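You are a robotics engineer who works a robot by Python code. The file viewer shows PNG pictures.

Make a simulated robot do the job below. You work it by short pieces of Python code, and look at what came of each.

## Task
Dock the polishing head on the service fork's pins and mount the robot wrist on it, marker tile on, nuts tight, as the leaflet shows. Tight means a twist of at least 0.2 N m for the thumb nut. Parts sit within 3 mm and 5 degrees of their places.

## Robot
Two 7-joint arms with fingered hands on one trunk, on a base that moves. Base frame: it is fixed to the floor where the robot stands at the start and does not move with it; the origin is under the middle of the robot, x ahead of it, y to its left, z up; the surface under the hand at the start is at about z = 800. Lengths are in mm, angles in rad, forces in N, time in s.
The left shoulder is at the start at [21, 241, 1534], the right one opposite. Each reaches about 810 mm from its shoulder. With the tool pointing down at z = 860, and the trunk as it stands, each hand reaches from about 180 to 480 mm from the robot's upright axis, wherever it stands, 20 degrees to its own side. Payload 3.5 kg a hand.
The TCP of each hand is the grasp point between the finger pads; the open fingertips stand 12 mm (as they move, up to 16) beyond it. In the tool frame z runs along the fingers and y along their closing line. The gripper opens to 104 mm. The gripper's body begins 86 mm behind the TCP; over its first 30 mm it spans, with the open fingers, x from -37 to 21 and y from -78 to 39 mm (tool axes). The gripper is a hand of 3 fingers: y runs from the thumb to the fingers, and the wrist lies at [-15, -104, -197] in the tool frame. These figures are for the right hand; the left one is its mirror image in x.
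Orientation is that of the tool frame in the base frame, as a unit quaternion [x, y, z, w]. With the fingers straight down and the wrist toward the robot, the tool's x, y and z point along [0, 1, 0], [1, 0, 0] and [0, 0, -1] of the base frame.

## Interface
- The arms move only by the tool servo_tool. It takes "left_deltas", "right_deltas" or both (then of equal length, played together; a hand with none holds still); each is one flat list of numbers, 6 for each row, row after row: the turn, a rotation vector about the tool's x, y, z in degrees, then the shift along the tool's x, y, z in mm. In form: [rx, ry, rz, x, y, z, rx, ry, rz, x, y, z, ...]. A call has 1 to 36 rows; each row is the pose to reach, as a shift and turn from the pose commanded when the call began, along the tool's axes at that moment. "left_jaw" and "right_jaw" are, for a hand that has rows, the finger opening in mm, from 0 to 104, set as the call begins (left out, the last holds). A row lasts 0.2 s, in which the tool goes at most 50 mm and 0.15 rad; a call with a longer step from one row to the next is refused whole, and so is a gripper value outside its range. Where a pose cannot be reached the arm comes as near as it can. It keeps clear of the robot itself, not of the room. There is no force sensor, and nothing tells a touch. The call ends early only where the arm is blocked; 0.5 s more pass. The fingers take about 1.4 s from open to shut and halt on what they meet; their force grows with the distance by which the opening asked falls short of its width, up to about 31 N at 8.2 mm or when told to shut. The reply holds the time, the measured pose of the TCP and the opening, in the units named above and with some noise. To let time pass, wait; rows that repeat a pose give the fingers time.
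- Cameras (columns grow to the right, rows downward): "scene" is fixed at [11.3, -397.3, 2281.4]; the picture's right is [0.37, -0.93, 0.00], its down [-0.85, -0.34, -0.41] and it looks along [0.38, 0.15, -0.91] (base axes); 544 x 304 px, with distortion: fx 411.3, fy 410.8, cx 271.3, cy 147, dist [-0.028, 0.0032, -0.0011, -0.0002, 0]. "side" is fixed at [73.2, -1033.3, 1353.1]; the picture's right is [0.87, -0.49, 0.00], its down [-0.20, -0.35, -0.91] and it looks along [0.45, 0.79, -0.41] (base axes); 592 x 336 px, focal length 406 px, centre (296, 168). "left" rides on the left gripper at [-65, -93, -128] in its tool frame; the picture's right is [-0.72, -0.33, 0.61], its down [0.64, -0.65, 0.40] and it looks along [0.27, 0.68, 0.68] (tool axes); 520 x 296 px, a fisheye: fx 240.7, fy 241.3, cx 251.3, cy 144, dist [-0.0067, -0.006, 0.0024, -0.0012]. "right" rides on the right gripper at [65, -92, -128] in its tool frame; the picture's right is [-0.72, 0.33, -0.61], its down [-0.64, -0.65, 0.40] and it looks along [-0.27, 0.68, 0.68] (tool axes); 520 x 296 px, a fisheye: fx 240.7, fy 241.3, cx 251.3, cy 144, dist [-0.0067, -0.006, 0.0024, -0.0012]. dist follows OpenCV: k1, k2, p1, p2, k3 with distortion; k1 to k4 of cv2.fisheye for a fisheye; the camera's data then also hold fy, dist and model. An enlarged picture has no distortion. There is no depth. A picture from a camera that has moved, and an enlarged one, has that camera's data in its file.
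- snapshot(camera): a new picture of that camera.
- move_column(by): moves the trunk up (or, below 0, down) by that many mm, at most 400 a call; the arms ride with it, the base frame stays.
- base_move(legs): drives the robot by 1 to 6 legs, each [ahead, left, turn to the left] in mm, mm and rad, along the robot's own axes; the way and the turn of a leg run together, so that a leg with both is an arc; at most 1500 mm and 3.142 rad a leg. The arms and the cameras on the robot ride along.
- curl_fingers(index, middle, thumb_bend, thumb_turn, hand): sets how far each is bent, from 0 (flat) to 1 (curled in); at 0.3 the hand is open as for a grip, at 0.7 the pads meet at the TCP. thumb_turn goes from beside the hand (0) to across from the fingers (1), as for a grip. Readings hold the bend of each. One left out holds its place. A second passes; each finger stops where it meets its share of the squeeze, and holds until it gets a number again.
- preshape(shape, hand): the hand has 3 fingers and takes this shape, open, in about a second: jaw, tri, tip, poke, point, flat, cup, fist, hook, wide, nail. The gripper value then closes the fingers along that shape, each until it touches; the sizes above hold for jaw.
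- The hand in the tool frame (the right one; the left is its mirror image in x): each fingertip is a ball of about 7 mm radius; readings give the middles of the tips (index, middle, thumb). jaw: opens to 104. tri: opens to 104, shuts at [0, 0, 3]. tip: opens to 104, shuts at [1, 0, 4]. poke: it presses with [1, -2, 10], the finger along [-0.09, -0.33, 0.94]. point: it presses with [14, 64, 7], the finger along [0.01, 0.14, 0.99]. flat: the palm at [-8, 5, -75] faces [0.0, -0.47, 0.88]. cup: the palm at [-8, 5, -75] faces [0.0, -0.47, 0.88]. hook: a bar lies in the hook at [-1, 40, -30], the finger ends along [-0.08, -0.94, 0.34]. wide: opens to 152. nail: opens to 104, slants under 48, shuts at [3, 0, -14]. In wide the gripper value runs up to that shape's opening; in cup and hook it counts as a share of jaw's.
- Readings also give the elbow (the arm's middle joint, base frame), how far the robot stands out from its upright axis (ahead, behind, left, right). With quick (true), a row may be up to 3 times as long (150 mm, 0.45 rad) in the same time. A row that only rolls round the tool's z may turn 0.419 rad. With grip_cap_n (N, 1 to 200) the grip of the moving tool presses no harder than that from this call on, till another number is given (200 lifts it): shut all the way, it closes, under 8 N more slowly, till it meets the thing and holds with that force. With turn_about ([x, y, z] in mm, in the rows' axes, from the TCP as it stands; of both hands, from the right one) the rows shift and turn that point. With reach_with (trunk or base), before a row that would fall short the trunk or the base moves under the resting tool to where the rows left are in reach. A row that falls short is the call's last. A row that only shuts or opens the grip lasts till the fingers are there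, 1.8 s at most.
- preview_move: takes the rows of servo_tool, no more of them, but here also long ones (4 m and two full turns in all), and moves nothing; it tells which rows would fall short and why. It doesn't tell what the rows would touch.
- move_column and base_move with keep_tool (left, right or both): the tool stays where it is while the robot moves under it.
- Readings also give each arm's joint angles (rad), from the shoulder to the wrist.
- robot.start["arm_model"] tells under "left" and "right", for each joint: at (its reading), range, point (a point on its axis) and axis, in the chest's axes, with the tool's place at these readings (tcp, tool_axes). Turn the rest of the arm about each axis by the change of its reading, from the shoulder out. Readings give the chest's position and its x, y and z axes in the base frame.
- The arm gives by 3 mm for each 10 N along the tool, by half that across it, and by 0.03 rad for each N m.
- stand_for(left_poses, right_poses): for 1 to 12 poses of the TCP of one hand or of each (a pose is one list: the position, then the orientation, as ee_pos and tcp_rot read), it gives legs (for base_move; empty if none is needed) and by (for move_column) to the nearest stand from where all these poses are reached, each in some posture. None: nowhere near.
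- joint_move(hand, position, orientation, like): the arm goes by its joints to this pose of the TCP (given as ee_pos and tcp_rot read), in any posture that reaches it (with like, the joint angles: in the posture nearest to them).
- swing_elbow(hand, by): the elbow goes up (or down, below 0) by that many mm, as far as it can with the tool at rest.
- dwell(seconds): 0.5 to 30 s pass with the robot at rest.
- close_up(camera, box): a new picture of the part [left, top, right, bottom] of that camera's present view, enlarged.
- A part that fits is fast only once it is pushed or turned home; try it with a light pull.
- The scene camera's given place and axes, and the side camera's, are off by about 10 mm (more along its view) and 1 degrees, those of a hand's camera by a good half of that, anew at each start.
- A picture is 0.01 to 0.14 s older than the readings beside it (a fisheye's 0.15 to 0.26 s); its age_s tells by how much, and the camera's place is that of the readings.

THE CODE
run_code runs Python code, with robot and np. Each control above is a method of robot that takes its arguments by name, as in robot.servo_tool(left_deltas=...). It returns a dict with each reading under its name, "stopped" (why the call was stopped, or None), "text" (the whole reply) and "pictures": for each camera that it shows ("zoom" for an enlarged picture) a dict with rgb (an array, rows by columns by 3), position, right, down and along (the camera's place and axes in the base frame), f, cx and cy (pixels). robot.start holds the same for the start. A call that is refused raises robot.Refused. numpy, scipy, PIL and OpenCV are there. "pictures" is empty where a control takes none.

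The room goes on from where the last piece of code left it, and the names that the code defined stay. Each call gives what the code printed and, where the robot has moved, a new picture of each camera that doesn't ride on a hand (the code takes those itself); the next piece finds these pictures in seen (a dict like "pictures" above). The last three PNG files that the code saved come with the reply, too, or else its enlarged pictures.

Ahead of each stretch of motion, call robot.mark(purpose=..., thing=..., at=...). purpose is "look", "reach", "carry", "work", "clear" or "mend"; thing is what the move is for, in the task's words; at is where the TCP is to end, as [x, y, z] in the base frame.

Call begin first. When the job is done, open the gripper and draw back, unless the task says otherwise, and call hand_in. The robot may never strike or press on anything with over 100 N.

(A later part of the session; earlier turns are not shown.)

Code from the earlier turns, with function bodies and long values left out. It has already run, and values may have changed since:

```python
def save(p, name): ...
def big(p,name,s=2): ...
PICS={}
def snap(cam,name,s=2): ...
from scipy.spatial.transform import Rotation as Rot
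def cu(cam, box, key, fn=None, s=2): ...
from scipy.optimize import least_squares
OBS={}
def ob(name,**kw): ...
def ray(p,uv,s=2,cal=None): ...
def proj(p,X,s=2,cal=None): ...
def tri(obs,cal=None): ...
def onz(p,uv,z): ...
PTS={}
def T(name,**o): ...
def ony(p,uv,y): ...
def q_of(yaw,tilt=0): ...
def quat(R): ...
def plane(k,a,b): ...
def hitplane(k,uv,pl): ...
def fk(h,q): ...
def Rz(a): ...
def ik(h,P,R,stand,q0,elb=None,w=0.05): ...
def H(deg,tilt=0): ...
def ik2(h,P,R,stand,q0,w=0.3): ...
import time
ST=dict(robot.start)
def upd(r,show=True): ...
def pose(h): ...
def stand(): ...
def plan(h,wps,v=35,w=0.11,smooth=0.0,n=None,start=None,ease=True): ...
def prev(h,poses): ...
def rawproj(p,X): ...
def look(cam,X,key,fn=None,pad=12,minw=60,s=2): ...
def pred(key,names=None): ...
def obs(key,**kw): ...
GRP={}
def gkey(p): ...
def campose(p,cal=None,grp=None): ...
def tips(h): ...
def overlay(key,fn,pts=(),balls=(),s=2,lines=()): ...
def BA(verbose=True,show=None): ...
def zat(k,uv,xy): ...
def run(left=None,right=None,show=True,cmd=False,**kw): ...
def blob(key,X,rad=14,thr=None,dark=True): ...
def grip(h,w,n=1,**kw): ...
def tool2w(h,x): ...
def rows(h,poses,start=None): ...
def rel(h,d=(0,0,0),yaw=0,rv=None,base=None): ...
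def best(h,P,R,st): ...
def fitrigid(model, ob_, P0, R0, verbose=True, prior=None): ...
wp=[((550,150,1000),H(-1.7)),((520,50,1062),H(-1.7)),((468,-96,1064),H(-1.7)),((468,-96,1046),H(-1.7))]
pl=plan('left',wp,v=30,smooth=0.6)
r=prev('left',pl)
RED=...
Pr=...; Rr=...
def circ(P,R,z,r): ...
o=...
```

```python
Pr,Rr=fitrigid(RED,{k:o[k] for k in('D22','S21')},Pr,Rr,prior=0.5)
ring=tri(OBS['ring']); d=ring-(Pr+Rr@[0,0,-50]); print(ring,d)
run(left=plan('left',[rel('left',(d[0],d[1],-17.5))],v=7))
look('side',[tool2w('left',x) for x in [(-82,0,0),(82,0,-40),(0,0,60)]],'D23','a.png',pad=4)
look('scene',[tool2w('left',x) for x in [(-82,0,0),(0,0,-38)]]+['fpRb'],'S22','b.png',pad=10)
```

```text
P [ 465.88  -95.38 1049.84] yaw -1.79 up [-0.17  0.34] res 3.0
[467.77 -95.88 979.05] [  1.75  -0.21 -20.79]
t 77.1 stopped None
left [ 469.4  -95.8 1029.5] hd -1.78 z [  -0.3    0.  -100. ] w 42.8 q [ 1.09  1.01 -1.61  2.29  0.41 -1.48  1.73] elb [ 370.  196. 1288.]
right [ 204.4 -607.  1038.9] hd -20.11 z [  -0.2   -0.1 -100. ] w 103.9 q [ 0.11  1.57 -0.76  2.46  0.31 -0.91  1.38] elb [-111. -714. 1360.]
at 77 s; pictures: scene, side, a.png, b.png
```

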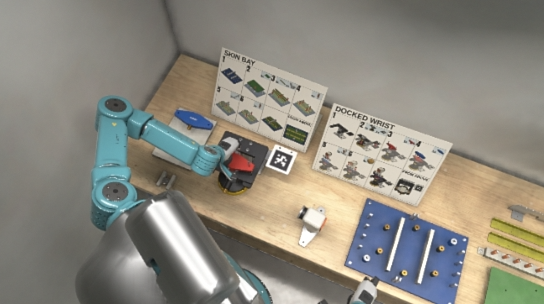

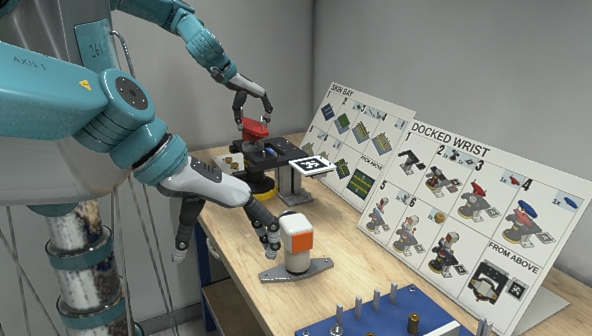

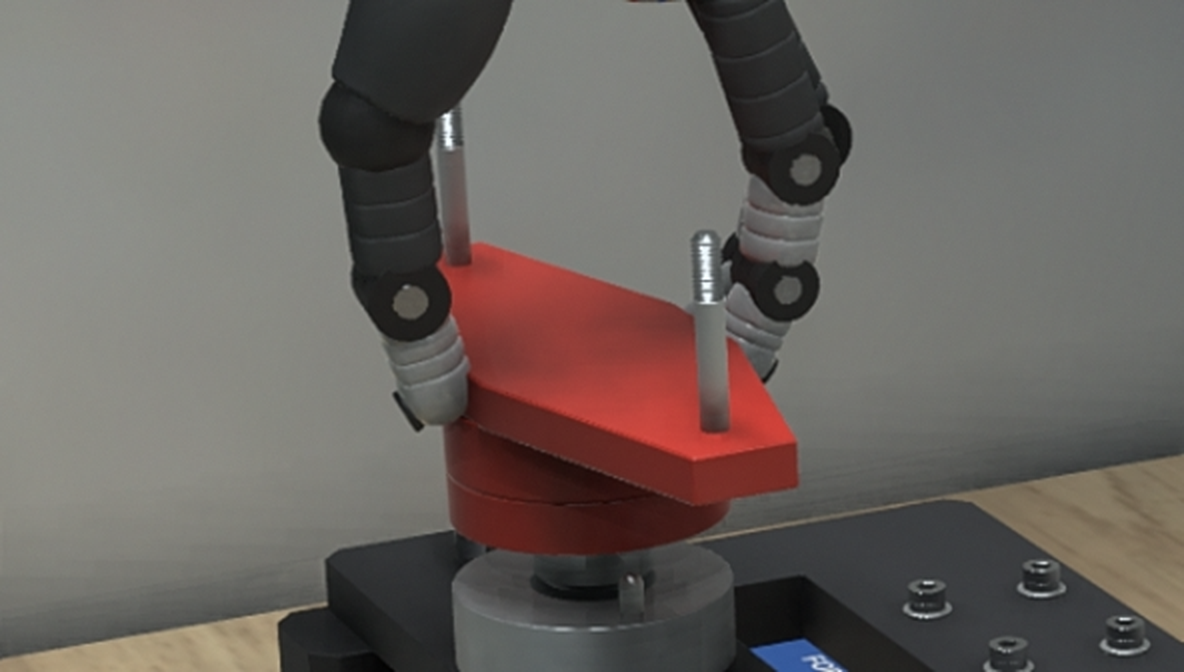

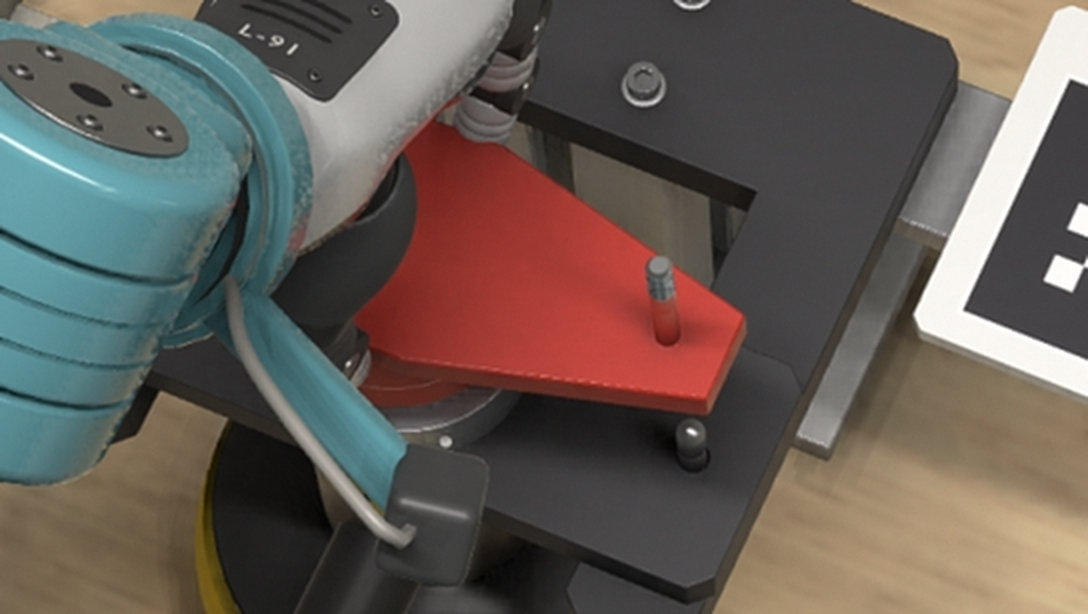

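```python
Pr,Rr=fitrigid(RED,{'D23':dict(Lb=(458,261),Rb=(715,427),Rt=(705,233),cNR=(693,460),cFR=(796,444),cFL=(484,241)),'S22':dict(Rt=(658,265),Rb=(667,335),cFR=(743,315),cNR=(709,399))},Pr,Rr,prior=0.5)
d=ring-(Pr+Rr@[0,0,-37.3]); print(d)
if np.hypot(*d[:2])<1.2:
    run(left=plan('left',[rel('left',(d[0],d[1],-2)),rel('left',(d[0],d[1],d[2]-1.5))],v=3.5)); print(ST['left_fingertips'])
    look('side',[tool2w('left',x) for x in [(-82,0,0),(82,0,-40),(0,0,60)]],'D24','a.png',pad=4)
    look('scene',[tool2w('left',x) for x in [(-82,0,0),(0,0,-38)]]+['fpRb'],'S23','b.png',pad=10)
```

```text
P [ 467.92  -94.87 1030.17] yaw -1.45 up [-0.01  1.11] res 4.2
[ -0.16  -0.28 -13.83]
t 78.7 stopped None
left [ 470.   -96.6 1014.4] hd -1.78 z [  -0.3    0.  -100. ] w 42.8 q [ 1.06  0.99 -1.62  2.25  0.37 -1.46  1.74] elb [ 368.  194. 1280.]
right [ 204.4 -607.  1038.9] hd -20.11 z [  -0.1    0.2 -100. ] w 103.9 q [ 0.11  1.57 -0.76  2.46  0.31 -0.91  1.38] elb [-111. -714. 1360.]
[[-6.3, 31.6, 4.1], [11.1, 31.8, 3.9], [-0.4, -33.7, 3.5]]
at 79 s; pictures: scene, side, a.png, b.png
```

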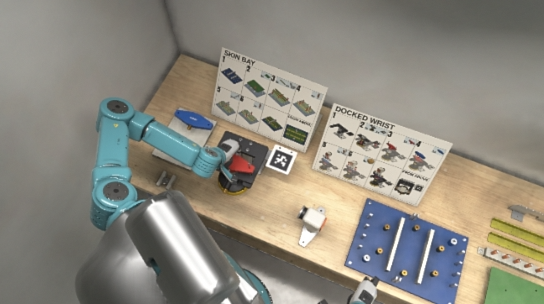

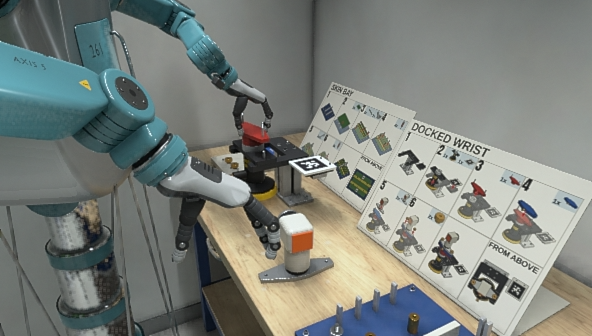

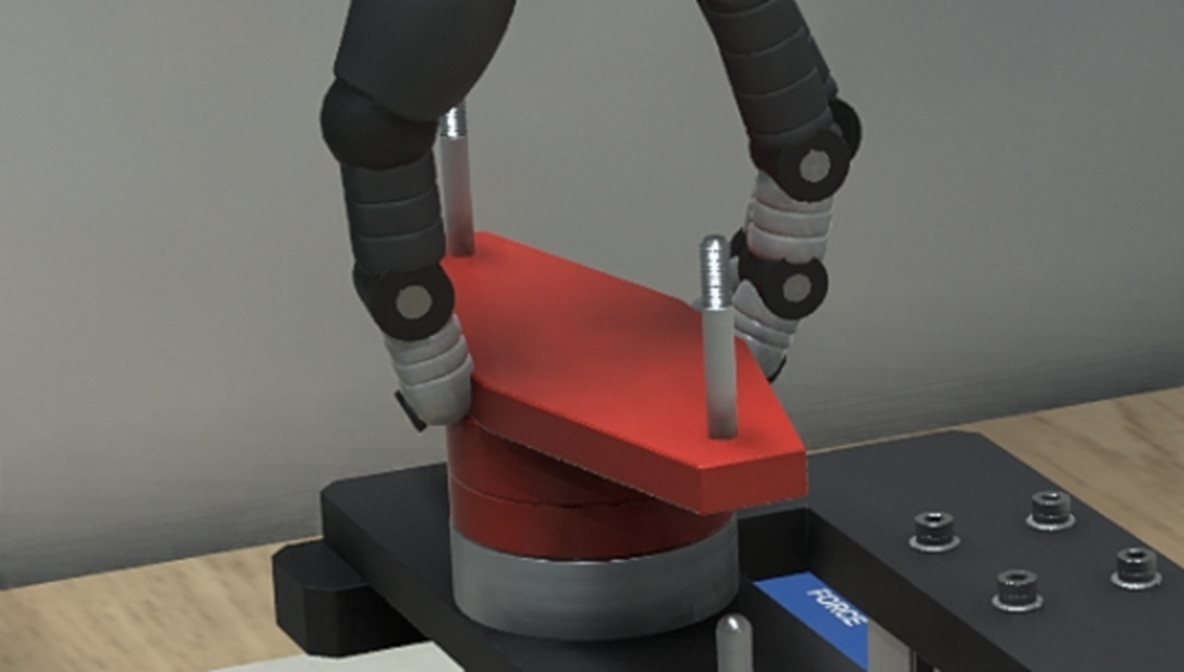

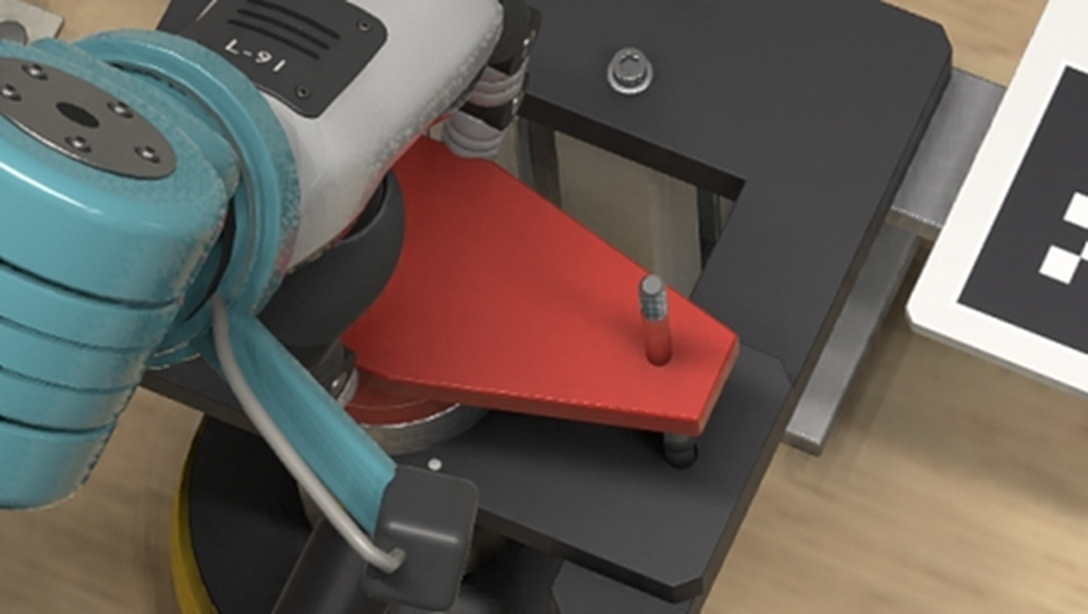

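```python
robot.mark(purpose='clear',thing='red plate',at=[469,-96,1078])
grip('left',74)
look('scene',['bL','bR',(595,162,827)],'S24','a.png',pad=6,minw=50)
T('conn end',L9=(586,774),S2=(583,275))
print([onz('L9',uv,827).round(1) for uv in [(497,684),(568,669),(549,784),(622,771)]])
c=onz('L26',(546,3),837.5); print(c,zat('L26',(603,77),c))
c=onz('S2',(808,264),837.5); print(c,zat('S2',(810,290),c))
```

```text
t 80.0 stopped None
left [ 468.7  -95.7 1012.8] hd -1.78 z [  -0.3    0.  -100. ] w 75.4 q [ 1.06  0.99 -1.62  2.25  0.36 -1.46  1.74] elb [ 368.  194. 1280.]
right [ 204.3 -607.  1038.9] hd -20.11 z [  -0.1    0.2 -100. ] w 103.9 q [ 0.11  1.57 -0.76  2.46  0.31 -0.91  1.38] elb [-111. -714. 1360.]
[[-5.5, 43.5, 4.2], [11.0, 44.1, 4.4], [-0.4, -45.9, 2.6]] [0.41, 0.41, 0.41, 0.99]
conn end [601.21 161.41 829.05] {'L9': 1.6, 'S2': 0.8}
[array([618. , 168.7, 827. ]), array([617.5, 154.8, 827. ]), array([600.6, 169.1, 827. ]), array([600.2, 155.7, 827. ])]
[637.15  77.49 837.5 ] [637.11  77.21 816.72]
[634.74  79.04 837.5 ] [633.74  80.36 816.43]
at 80 s; pictures: scene, side, a.png
```

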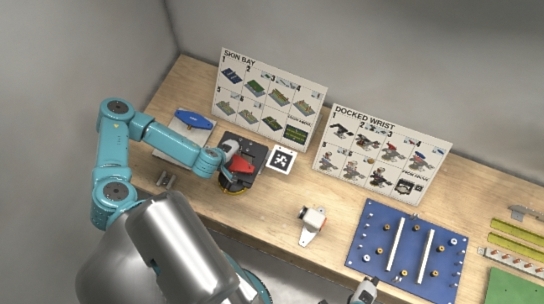

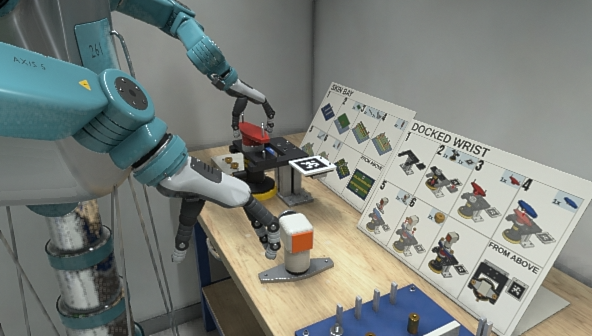

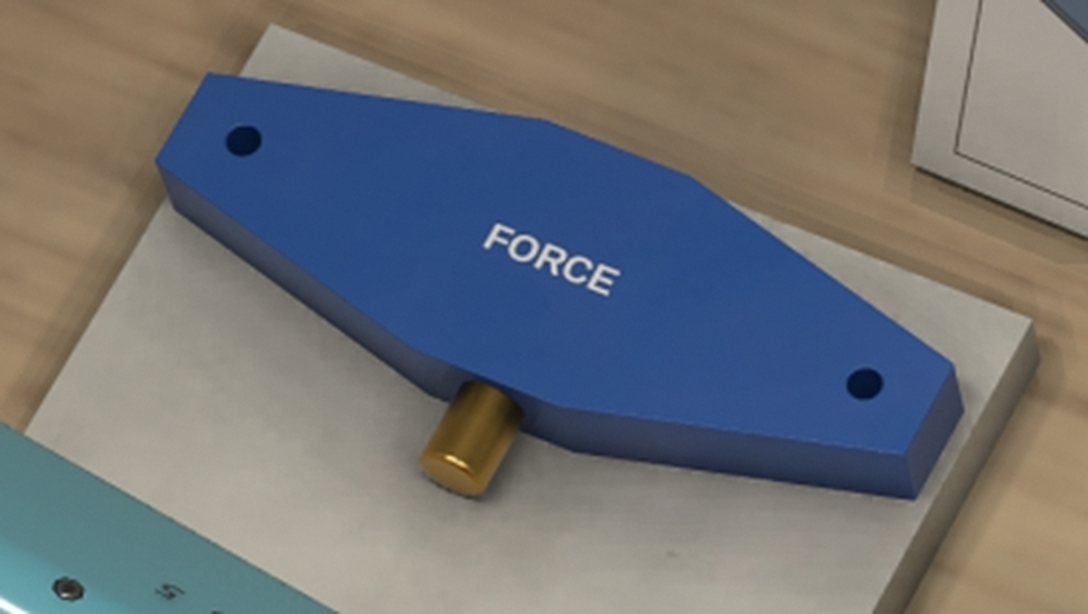

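```python
wp=[((472,-96,1078),H(-1.7)),((560,30,1060),H(-1.7)),((645.8,147.4,960),H(-1.7)),((645.8,147.4,875),H(-1.7))]
pl=plan('left',wp,v=36,smooth=0.6); print(len(pl)); r=prev('left',pl+[(np.array([645.8,147.4,836.]),H(-1.7))])
assert 'every row' in r['text']
robot.mark(purpose='reach',thing='blue force plate',at=[645.8,147.4,836.7])
run(left=pl); print(ST['left_fingertips'])
look('left',['bL','bR',(595,162,827)],'L29',pad=14); overlay('L29','a.png',pts=['bL','bR']); pred('L29',['bL','bR'])
st=[(467.7,-27.5,1054),(467.7,-164,1054),(467.7,-164,980),(467.7,-27,1016)]
look('side',st,'D25','b.png',pad=10)
look('scene',st,'S25','c.png',pad=8)
```

```text
16
every row is in reach
left fingertips at the last pose, as now bent (base frame): [[691.0, 140.0, 834.0], [692.0, 157.0, 834.0], [601.0, 148.0, 834.0]]
t 83.6 stopped None
left [645.8 146.1 876.9] hd -1.78 z [   1.     0.1 -100. ] w 75.3 q [ 0.89  1.06 -1.63  1.1   0.7  -0.29  1.14] elb [ 345.  216. 1266.]
right [ 204.3 -607.1 1038.9] hd -20.11 z [  -0.1    0.2 -100. ] w 103.9 q [ 0.11  1.58 -0.76  2.46  0.31 -0.91  1.38] elb [-111. -718. 1360.]
[[-5.5, 43.5, 4.2], [11.0, 44.1, 4.4], [-0.4, -45.9, 2.6]]
L29 f 682.4 {'bL': (110, 687), 'bR': (858, 128)}
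at 84 s; pictures: scene, side, a.png, b.png, c.png
```

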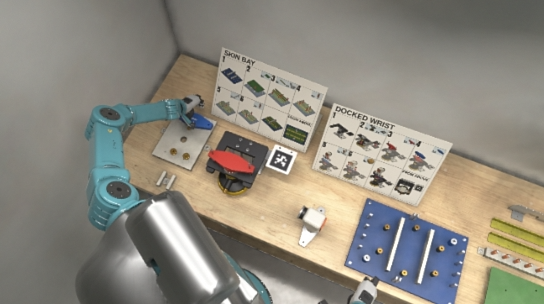

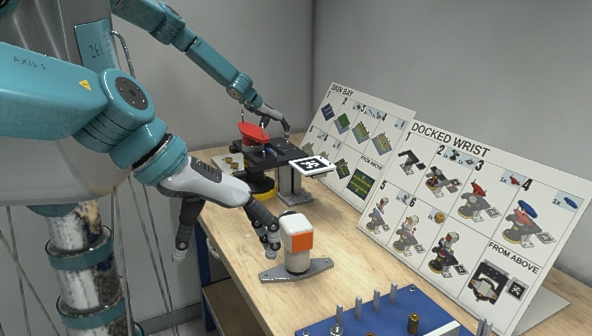

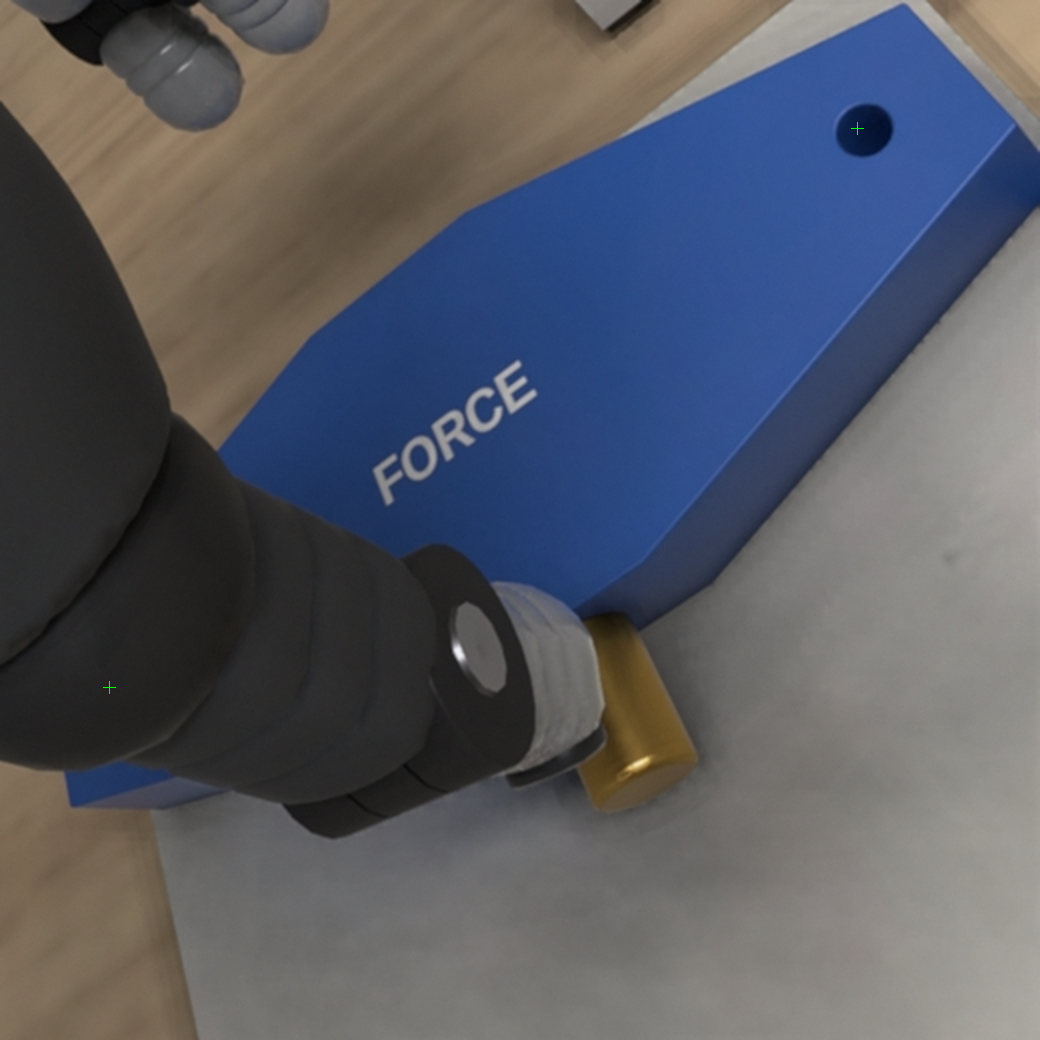

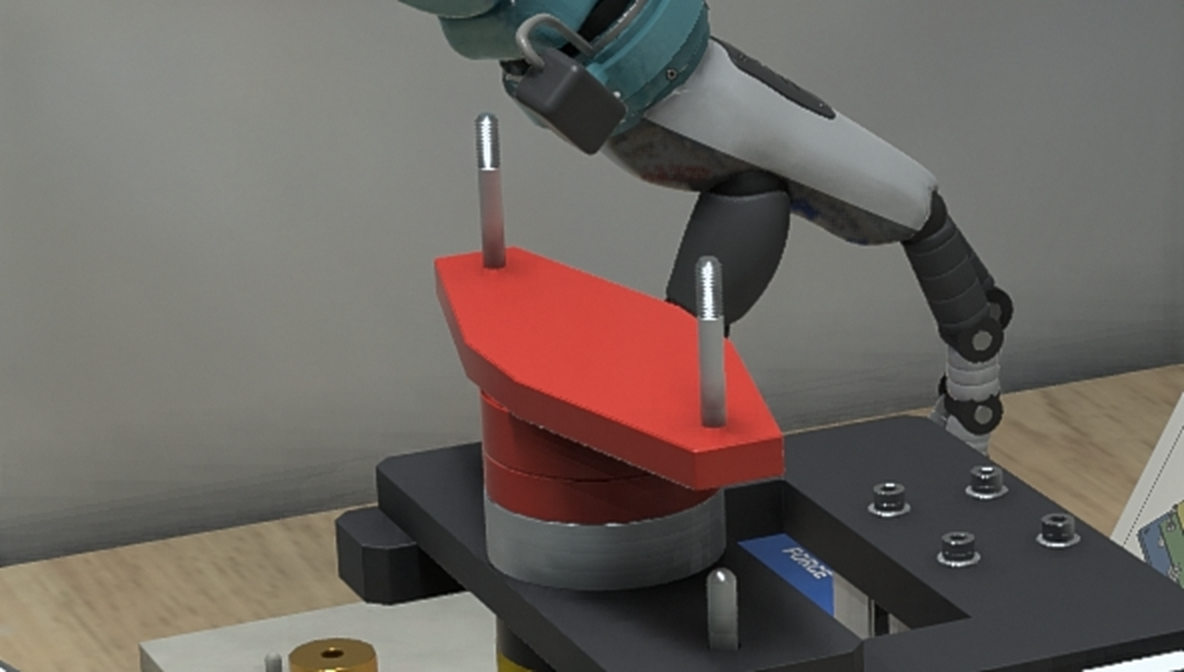

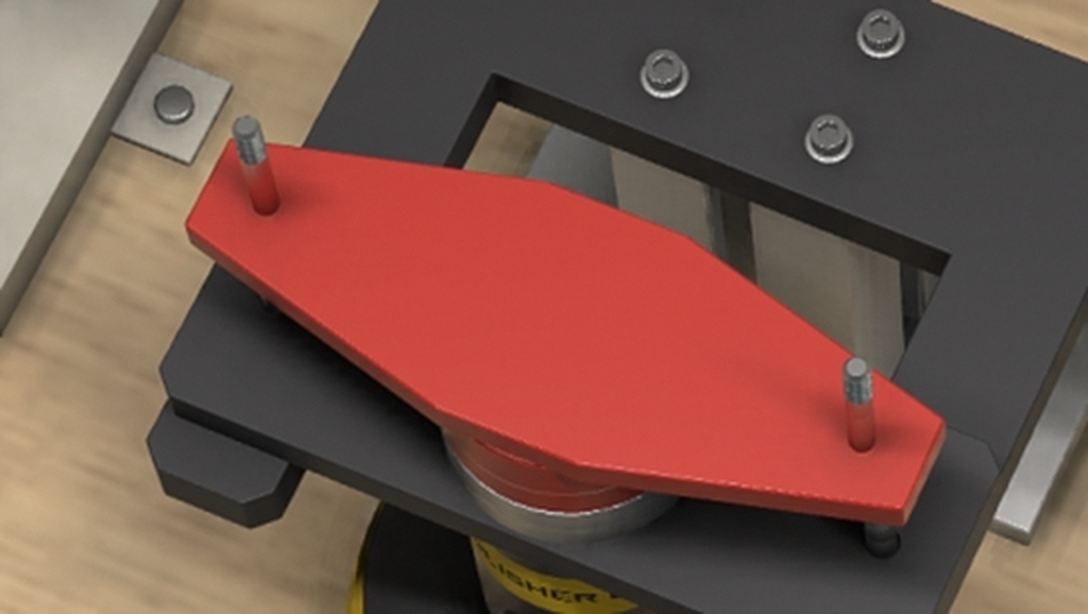

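```python
SL=T('Lt',D25=(486,115),S25=(246,125)); SLb=T('Lb',D25=(494,264),S25=(266,204)); SR=T('Rt',D25=(708,258),S25=(856,367)); SRb=T('Rb',D25=(714,423),S25=(862,441))
print((SL+SR)/2,(SLb+SRb)/2,np.linalg.norm(SL-SR),np.degrees(np.arctan2(*(SL-SR)[[1,0]]))-90)
e=onz('L29',(864,130),837.5)-PTS['bR']; print('seen offset',e)
run(left=plan('left',[((645.8+e[0],147.4+e[1],836.7),H(-1.7))],v=12))
grip('left',0)
look('left',['bR',(646,160,837),(600,162,827),(620,160,837)],'L30','a.png',pad=20)
```

```text
Lt [ 469.58  -27.8  1054.21] {'D25': 0.3, 'S25': 0.4}
Lb [ 469.38  -27.84 1015.66] {'D25': 0.4, 'S25': 0.4}
Rt [ 466.31 -164.21 1054.46] {'D25': 0.3, 'S25': 0.4}
Rb [ 466.26 -164.36 1015.48] {'D25': 0.6, 'S25': 0.7}
[ 467.94  -96.01 1054.33] [ 467.82  -96.1  1015.57] 136.44559059475085 -1.3748783237787734
seen offset [-0.71 -0.4   0.01]
t 85.5 stopped None
left [646.4 148.1 835.4] hd -1.30 z [  -0.3   -0.3 -100. ] w 75.2 q [ 0.85  0.93 -1.67  0.87  0.78 -0.18  1.1 ] elb [ 352.  186. 1239.]
right [ 204.3 -607.1 1038.8] hd -20.11 z [  -0.1    0.2 -100. ] w 103.9 q [ 0.11  1.58 -0.76  2.46  0.31 -0.91  1.38] elb [-111. -718. 1360.]
t 87.2 stopped None
left [645.2 147.3 837. ] hd -1.30 z [  -0.3   -0.3 -100. ] w 44.8 q [ 0.85  0.93 -1.67  0.87  0.78 -0.18  1.1 ] elb [ 352.  186. 1239.]
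right [ 204.2 -607.  1038.9] hd -19.95 z [  -0.2   -0.1 -100. ] w 103.9 q [ 0.11  1.58 -0.76  2.46  0.31 -0.91  1.38] elb [-111. -718. 1360.]
[[-7.3, 29.8, 4.6], [11.0, 32.4, 4.0], [-0.4, -32.8, 2.9]] [0.52, 0.51, 0.54, 1.0]
at 87 s; pictures: scene, side, a.png
```

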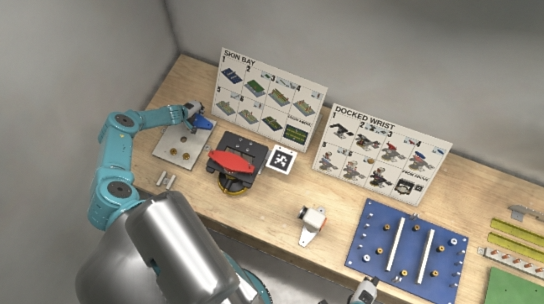

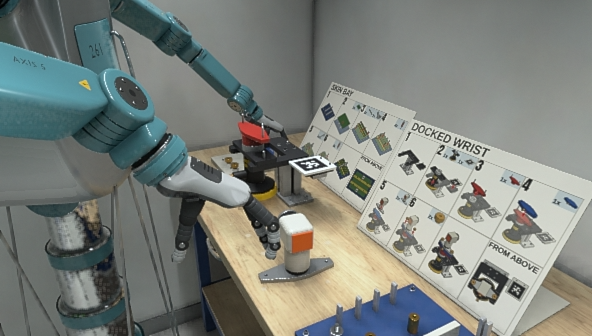

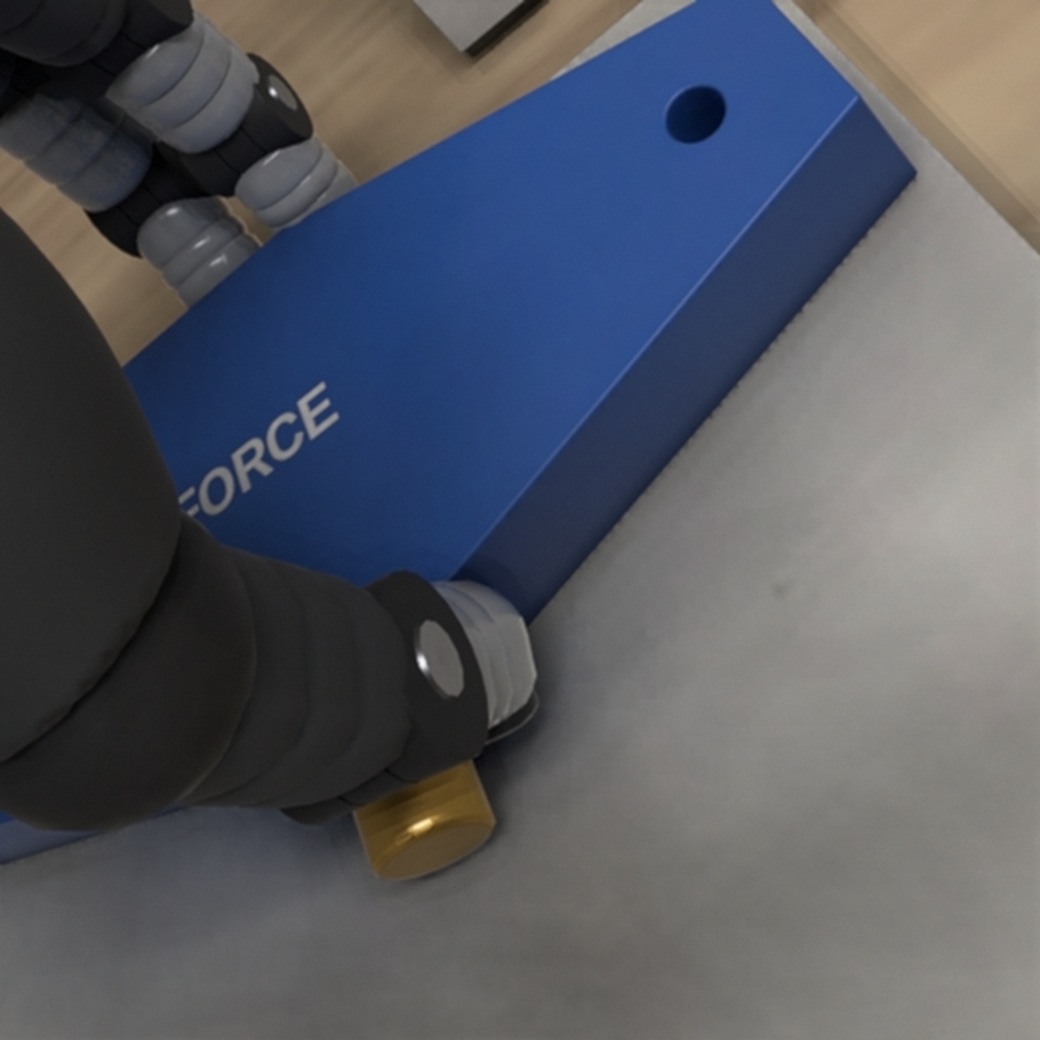

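```python
robot.mark(purpose='carry',thing='blue force plate',at=[467.5,-109.5,1036])
run(left=plan('left',[rel('left',(-2,0,45))],v=14)); print(ST['left_fingertips'])
look('left',[tool2w('left',x) for x in [(-55,0,-1),(13,0,-1),(13,-46,9),(13,-26,-1)]],'L31','a.png',pad=20)
for k in('L30','L31'): print(PICS[k]['f'],PICS[k]['cx'],PICS[k]['cy'])
wp=[((620,140,1000),H(-1.3)),((540,40,1095),H(-1.3)),((467.2,-109.5,1098),H(-1.0)),((467.2,-109.5,1083),H(-1.0))]
pl=plan('left',wp,v=30,smooth=0.5); print(len(pl)); r=prev('left',pl); print(np.array([p for p,_ in pl]))
```

```text
t 88.8 stopped None
left [644.6 148.4 881.5] hd -1.30 z [  -0.3   -0.3 -100. ] w 42.2 q [ 0.92  1.07 -1.67  1.11  0.72 -0.29  1.15] elb [ 344.  216. 1274.]
right [ 204.4 -606.9 1038.9] hd -20.20 z [  -0.2   -0.1 -100. ] w 103.9 q [ 0.11  1.57 -0.76  2.46  0.31 -0.91  1.38] elb [-108. -717. 1360.]
[[-7.3, 29.8, 4.6], [11.0, 32.4, 4.0], [-1.5, -32.7, 3.2]]
634.5 172.9 74.4
635.4 177.5 74.6
18
every row is in reach
left fingertips at the last pose, as now bent (base frame): [[496.0, -117.0, 1079.0], [498.0, -99.0, 1079.0], [433.0, -110.0, 1080.0]]
[[ 642.65  147.73  890.9 ]
 [ 638.74  146.4   909.71]
 [ 632.89  144.4   937.92]
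 [ 627.02  142.37  966.11]
 [ 620.12  138.42  992.99]
 [ 608.3   125.3  1013.6 ]
 [ 593.93  107.41 1030.96]
 [ 579.44   89.3  1048.17]
 [ 564.95   71.19 1065.37]
 [ 550.5    52.92 1082.25]
 [ 536.67   32.01 1093.51]
 [ 523.85    6.81 1095.65]
 [ 511.2   -19.14 1096.19]
 [ 498.56  -45.1  1096.71]
 [ 485.92  -71.05 1097.22]
 [ 473.91  -95.73 1096.29]
 [ 468.68 -106.47 1089.19]
 [ 467.2  -109.5  1083.  ]]
at 89 s; pictures: scene, side, a.png
```

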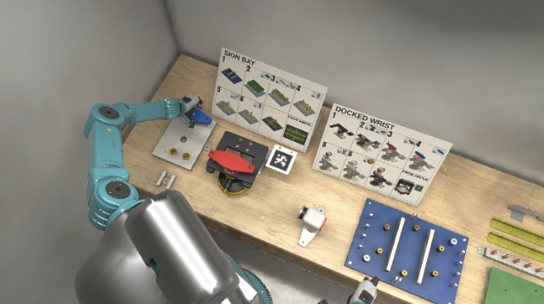

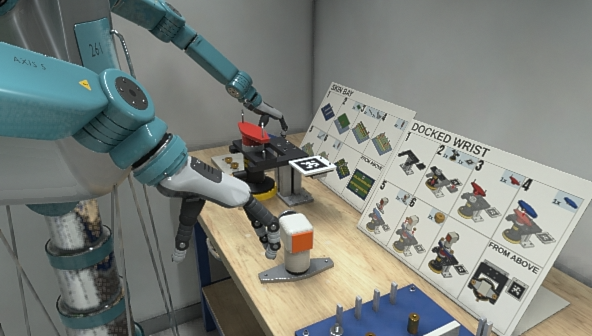

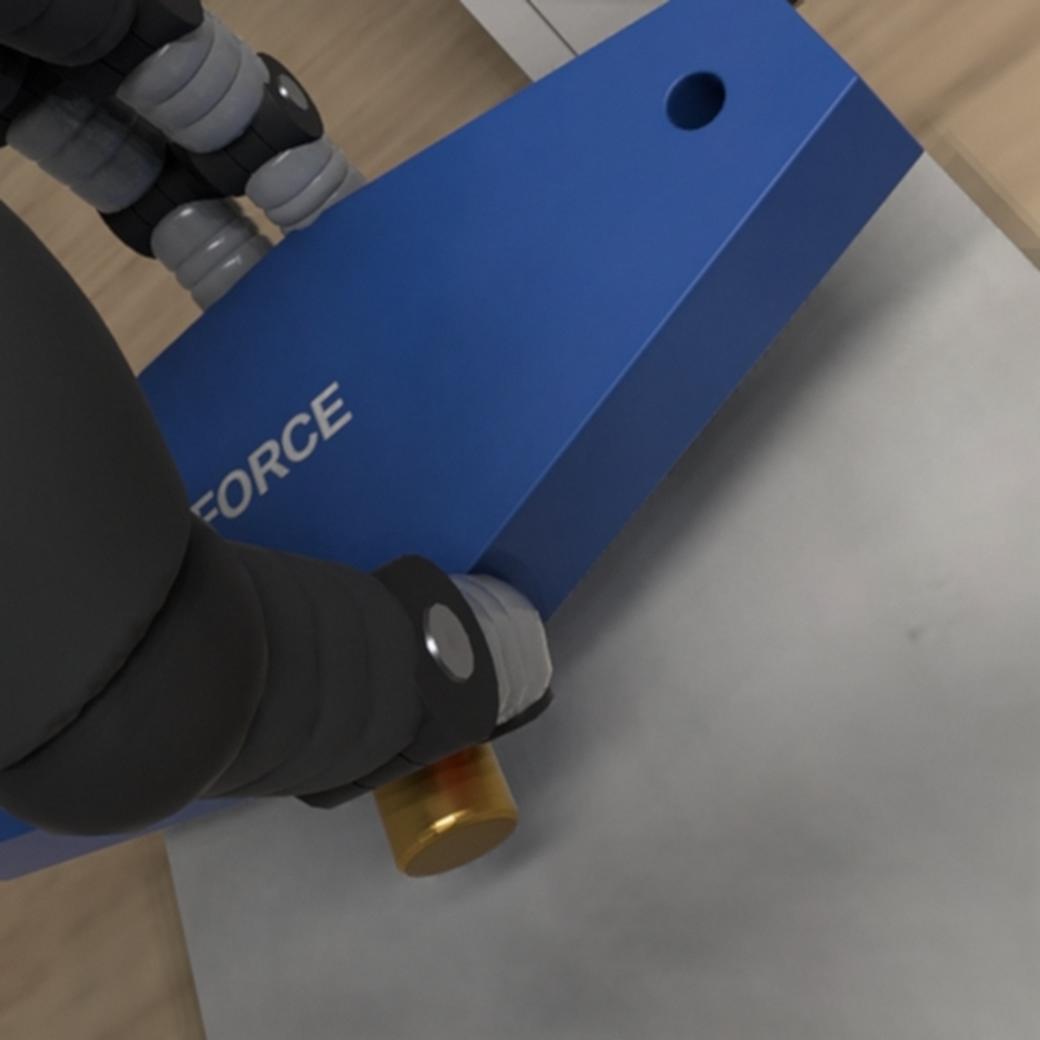

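```python
Rl=Rot.from_rotvec([np.radians(2.2),0,0]).as_matrix()@H(-1.0)
wp=[((620,140,1000),H(-1.3)),((545,45,1098),Rl),((467.2,-109.5,1100),Rl),((467.2,-109.5,1086),Rl)]
pl=plan('left',wp,v=28,smooth=0.5); print(len(pl)); r=prev('left',pl)
assert 'every row' in r['text']
run(left=pl); print(ST['left_fingertips'])
st2=[(467.7,-14,1090),(467.7,-178,1090),(467.7,-164,1030),(467.7,-27,1030)]
look('side',st2,'D26','a.png',pad=10)
look('scene',st2,'S26','b.png',pad=8)
look('left',[tool2w('left',x) for x in [(-68,0,-1),(13,0,-1),(-55,0,65),(13,-26,-1)]],'L32','c.png',pad=20)
```

```text
19
every row is in reach
left fingertips at the last pose, as now bent (base frame): [[496.0, -117.0, 1082.0], [498.0, -99.0, 1083.0], [433.0, -109.0, 1083.0]]
t 92.8 stopped None
left [ 464.  -110.  1086.4] hd -1.13 z [ -0.2   3.7 -99.9] w 42.0 q [ 1.21  0.95 -1.53  2.36  0.58 -1.67  1.71] elb [ 388.  178. 1306.]
right [ 204.4 -606.9 1038.9] hd -20.20 z [   0.    0. -100.] w 103.9 q [ 0.11  1.57 -0.76  2.46  0.31 -0.91  1.38] elb [-108. -717. 1360.]
[[-7.3, 29.8, 4.6], [10.8, 31.2, 4.4], [-1.5, -32.7, 3.2]]
at 93 s; pictures: scene, side, a.png, b.png, c.png
```

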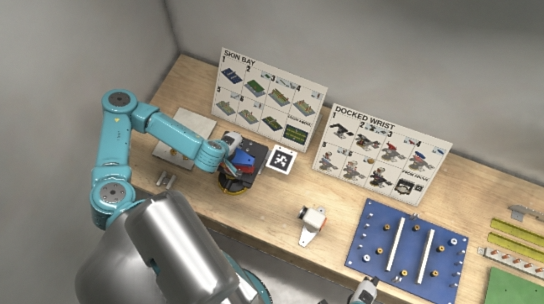

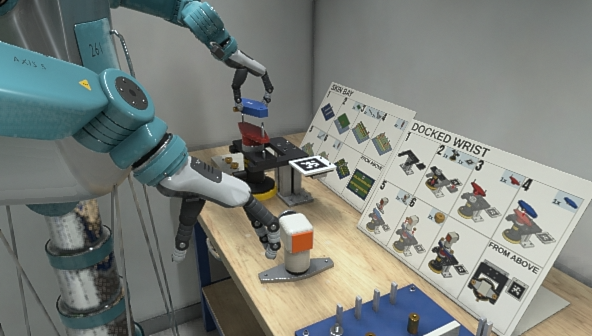

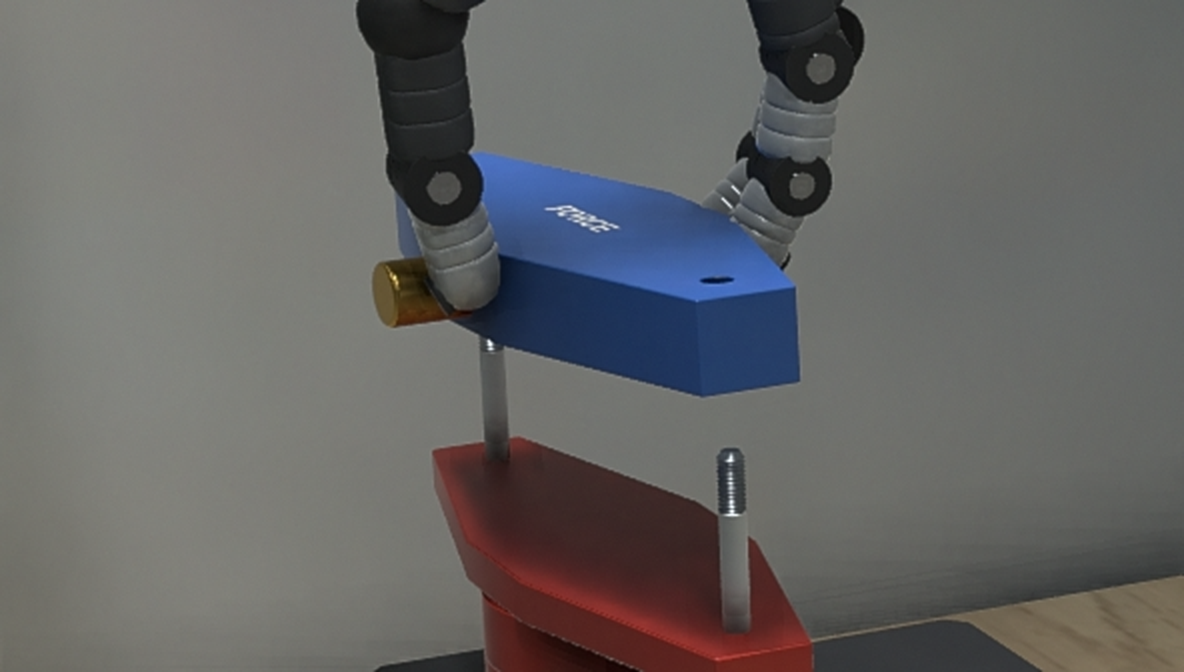

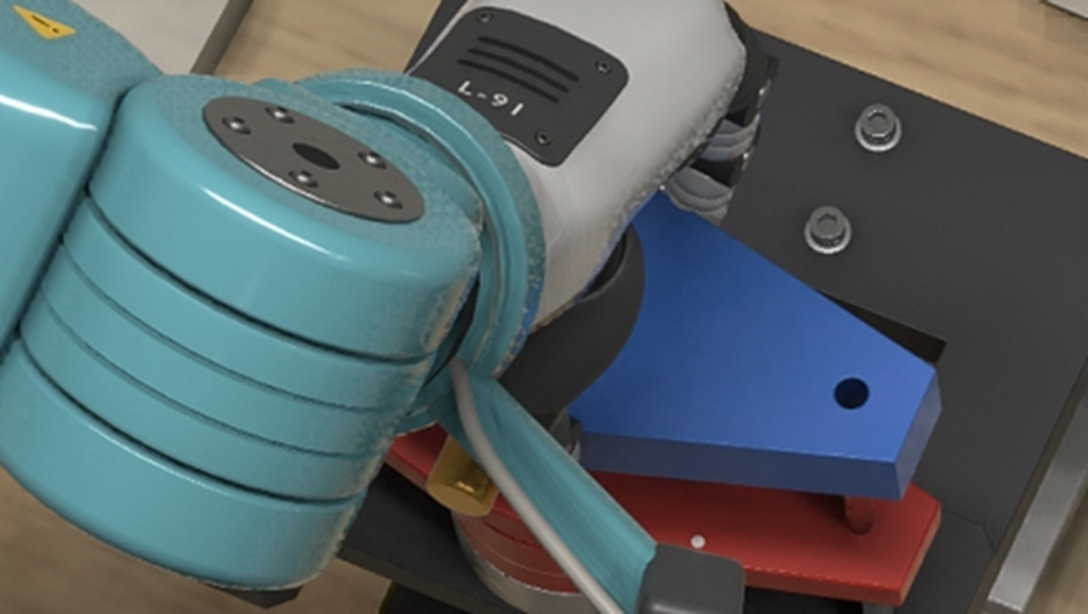

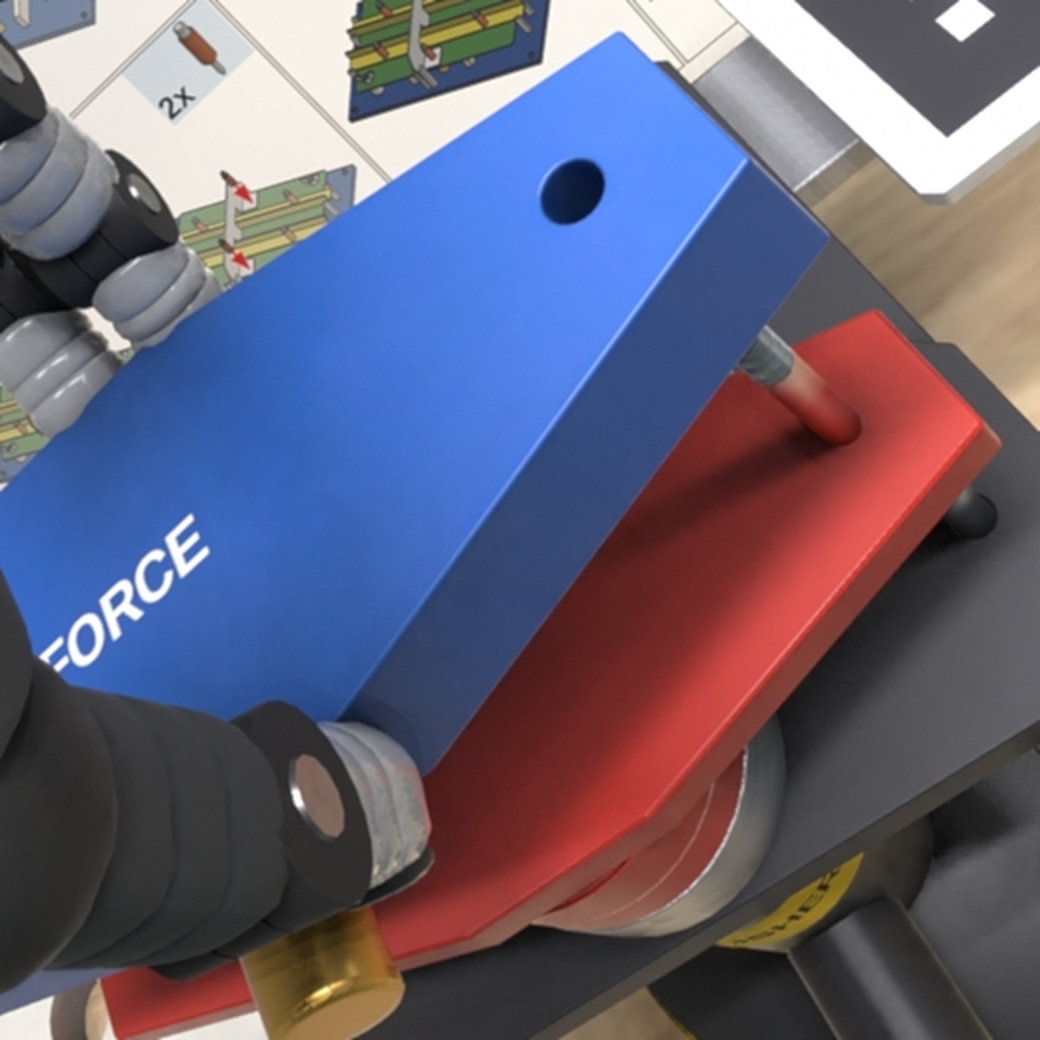

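```python
Pred,Rred=fitrigid(RED,{'D25':dict(Lb=(494,264),Rb=(714,423),cNR=(693,451),cFR=(782,436),cFL=(515,246),cNL=(435,260)),'S25':dict(Lb=(266,204),Rb=(862,441),cNR=(905,509),cFR=(943,421),cNL=(186,224),cFL=(231,139))},np.array([467.8,-96,1015.6]),Rz(np.radians(-1.4)),prior=0.3)
def tie(key,pairs):
    p=PICS[key]; g=gkey(p)
    def f(x):
        GRP[g]=x; r=[]
        o,Rc=campose(p)
        for X,uv in pairs:
            dep=((np.array(X)-o)@Rc)[2]; r.extend((proj(key,X)-uv)/np.hypot(1.5,.25*2*p['f']/dep))
        return np.r_[r,x[:3]/np.radians(.25),x[3:]/1.3]
    s=least_squares(f,np.zeros(6),x_scale=[.01]*3+[1]*3); GRP[g]=s.x; print('tie',np.degrees(s.x[:3]),s.x[3:],'res',np.abs(s.fun).max().round(1))
rw=lambda n:Pred+Rred@np.array(RED[n],float)
tie('L32',[(SRb,(838,424)),(rw('cFR'),(876,310)),(rw('cNR'),(982,421)),(rw('fNR'),(650,818))])
BLUE=dict(hR=(0,-68.2,0),hL=(0,68.2,0),cNR=(-10.9,-82.1,0),cFR=(10.9,-82.1,0),cFL=(10.9,82.1,0),cNL=(-10.9,82.1,0),cNRb=(-10.9,-82.1,-20.7),cFRb=(10.9,-82.1,-20.7),cNLb=(-10.9,82.1,-20.7),fFL=(28.2,16,0),conn=(-45.5,0,-10.3))
def fitrigid(model,ob_,P0,R0,verbose=True,prior=None,mmh=0.3):
    def f(x):
        R=Rot.from_rotvec(x[:3]).as_matrix()@R0; r=[]
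        for k,d in ob_.items():
            p=PICS[k]; o,Rc=campose(p)
            for n,uv in d.items():
                X=P0+x[3:]+R@np.array(model[n],float); depth=((X-o)@Rc)[2]
                mm=mmh if p['cam'] in('left','right') else 0.2
                r.extend((proj(k,X)-uv)/np.hypot(1.2,mm*2*p['f']/depth))
        if prior: r.extend(x[:2]/np.radians(prior))
        return np.array(r)
    s=least_squares(f,np.zeros(6),x_scale=[.01]*3+[1]*3,loss='soft_l1',f_scale=1.5)
    R=Rot.from_rotvec(s.x[:3]).as_matrix()@R0; P=P0+s.x[3:]
    if verbose:
        sd=np.sqrt(np.diag(np.linalg.inv(s.jac.T@s.jac)))
        print('P',P,'yaw %.2f'%np.degrees(np.arctan2(R[1,0],R[0,0])),'up',np.degrees(R[:2,2]),'res',np.abs(s.fun).max().round(1),'sd',np.degrees(sd[:3]),sd[3:])
        for k in ob_: print('  ',k,{n:(proj(k,P+R@np.array(model[n],float))-uv).round().tolist() for n,uv in ob_[k].items()})
    return P,R
ob_={'D26':dict(hR=(716,279),cNR=(697,301),cFR=(794,287),cNRb=(702,397),cFRb=(800,381),cFL=(485,152),fFL=(672,193),conn=(385,294)),'S26':dict(hR=(851,393),cNR=(894,461),cFR=(933,369),cNRb=(901,499)),'L32':dict(hR=(572,191),cFR=(622,30),cNR=(748,158),cNRb=(830,237))}
Pb,Rb=fitrigid(BLUE,{k:ob_[k] for k in('D26','S26')},np.array([465,-96,1087.]),Rz(np.radians(-1.4)))
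Pb,Rb=fitrigid(BLUE,ob_,Pb,Rb)
print(SL-(Pb+Rb@[0,68.2,-20.7]),SR-(Pb+Rb@[0,-68.2,-20.7]))
```

```text
P [ 467.9   -96.13 1015.11] yaw -1.38 up [-0.06  0.07] res 1.9
tie [ 0.11 -0.08  0.09] [-1.68 -0.89 -2.1 ] res 1.6
P [ 464.29  -97.19 1087.55] yaw -0.09 up [0.28 2.84] res 2.7 sd [0.15 0.34 0.12] [0.18 0.19 0.17]
   D26 {'hR': [1.0, -1.0], 'cNR': [-1.0, -3.0], 'cFR': [1.0, -3.0], 'cNRb': [-0.0, 3.0], 'cFRb': [-0.0, 4.0], 'cFL': [-1.0, 0.0], 'fFL': [1.0, -1.0], 'conn': [1.0, 1.0]}
   S26 {'hR': [-1.0, -1.0], 'cNR': [-1.0, -0.0], 'cFR': [2.0, -0.0], 'cNRb': [-1.0, 3.0]}
P [ 464.45  -97.02 1087.7 ] yaw 0.04 up [0.25 3.08] res 9.8 sd [0.15 0.35 0.14] [0.2  0.2  0.19]
   D26 {'hR': [2.0, -3.0], 'cNR': [0.0, -6.0], 'cFR': [2.0, -6.0], 'cNRb': [1.0, 0.0], 'cFRb': [1.0, 1.0], 'cFL': [-1.0, 1.0], 'fFL': [1.0, -2.0], 'conn': [2.0, -0.0]}
   S26 {'hR': [-1.0, -3.0], 'cNR': [-1.0, -3.0], 'cFR': [1.0, -3.0], 'cNRb': [-1.0, 1.0]}
   L32 {'hR': [27.0, 10.0], 'cFR': [22.0, 10.0], 'cNR': [28.0, 10.0], 'cNRb': [32.0, 12.0]}
[ 5.28  2.23 -9.16] [  1.88   2.03 -16.24]
at 93 s; pictures: none, as the robot has not moved
```

```python
time.sleep(0.5)
look('side',st2,'D27','a.png',pad=10)
look('scene',st2,'S27','b.png',pad=8)
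look('left',[tool2w('left',x) for x in [(-68,0,-1),(13,0,-1),(-55,0,65),(13,-26,-1)]],'L33','c.png',pad=20)
for a,b in (('D26','D27'),('S26','S27'),('L32','L33')): print(PICS[a]['position'],PICS[b]['position'],PICS[a]['age_s'],PICS[b]['age_s'],PICS[a]['cx'],PICS[b]['cx'],PICS[a]['cy'],PICS[b]['cy'],PICS[a]['f'],PICS[b]['f'])
```

```text
[   73.2 -1033.3  1353.1] [   73.2 -1033.3  1353.1] 0.102 0.102 566.0 566.0 498.0 498.0 2433.4 2433.4
[  11.3 -397.3 2281.4] [  11.3 -397.3 2281.4] 0.114 0.114 599.9 599.9 94.4 94.4 3226.9 3226.9
[ 373.2 -176.9 1213.7] [ 373.2 -176.9 1213.7] 0.234 0.234 106.4 97.5 128.0 122.9 699.4 707.2
at 93 s; pictures: a.png, b.png, c.png
```

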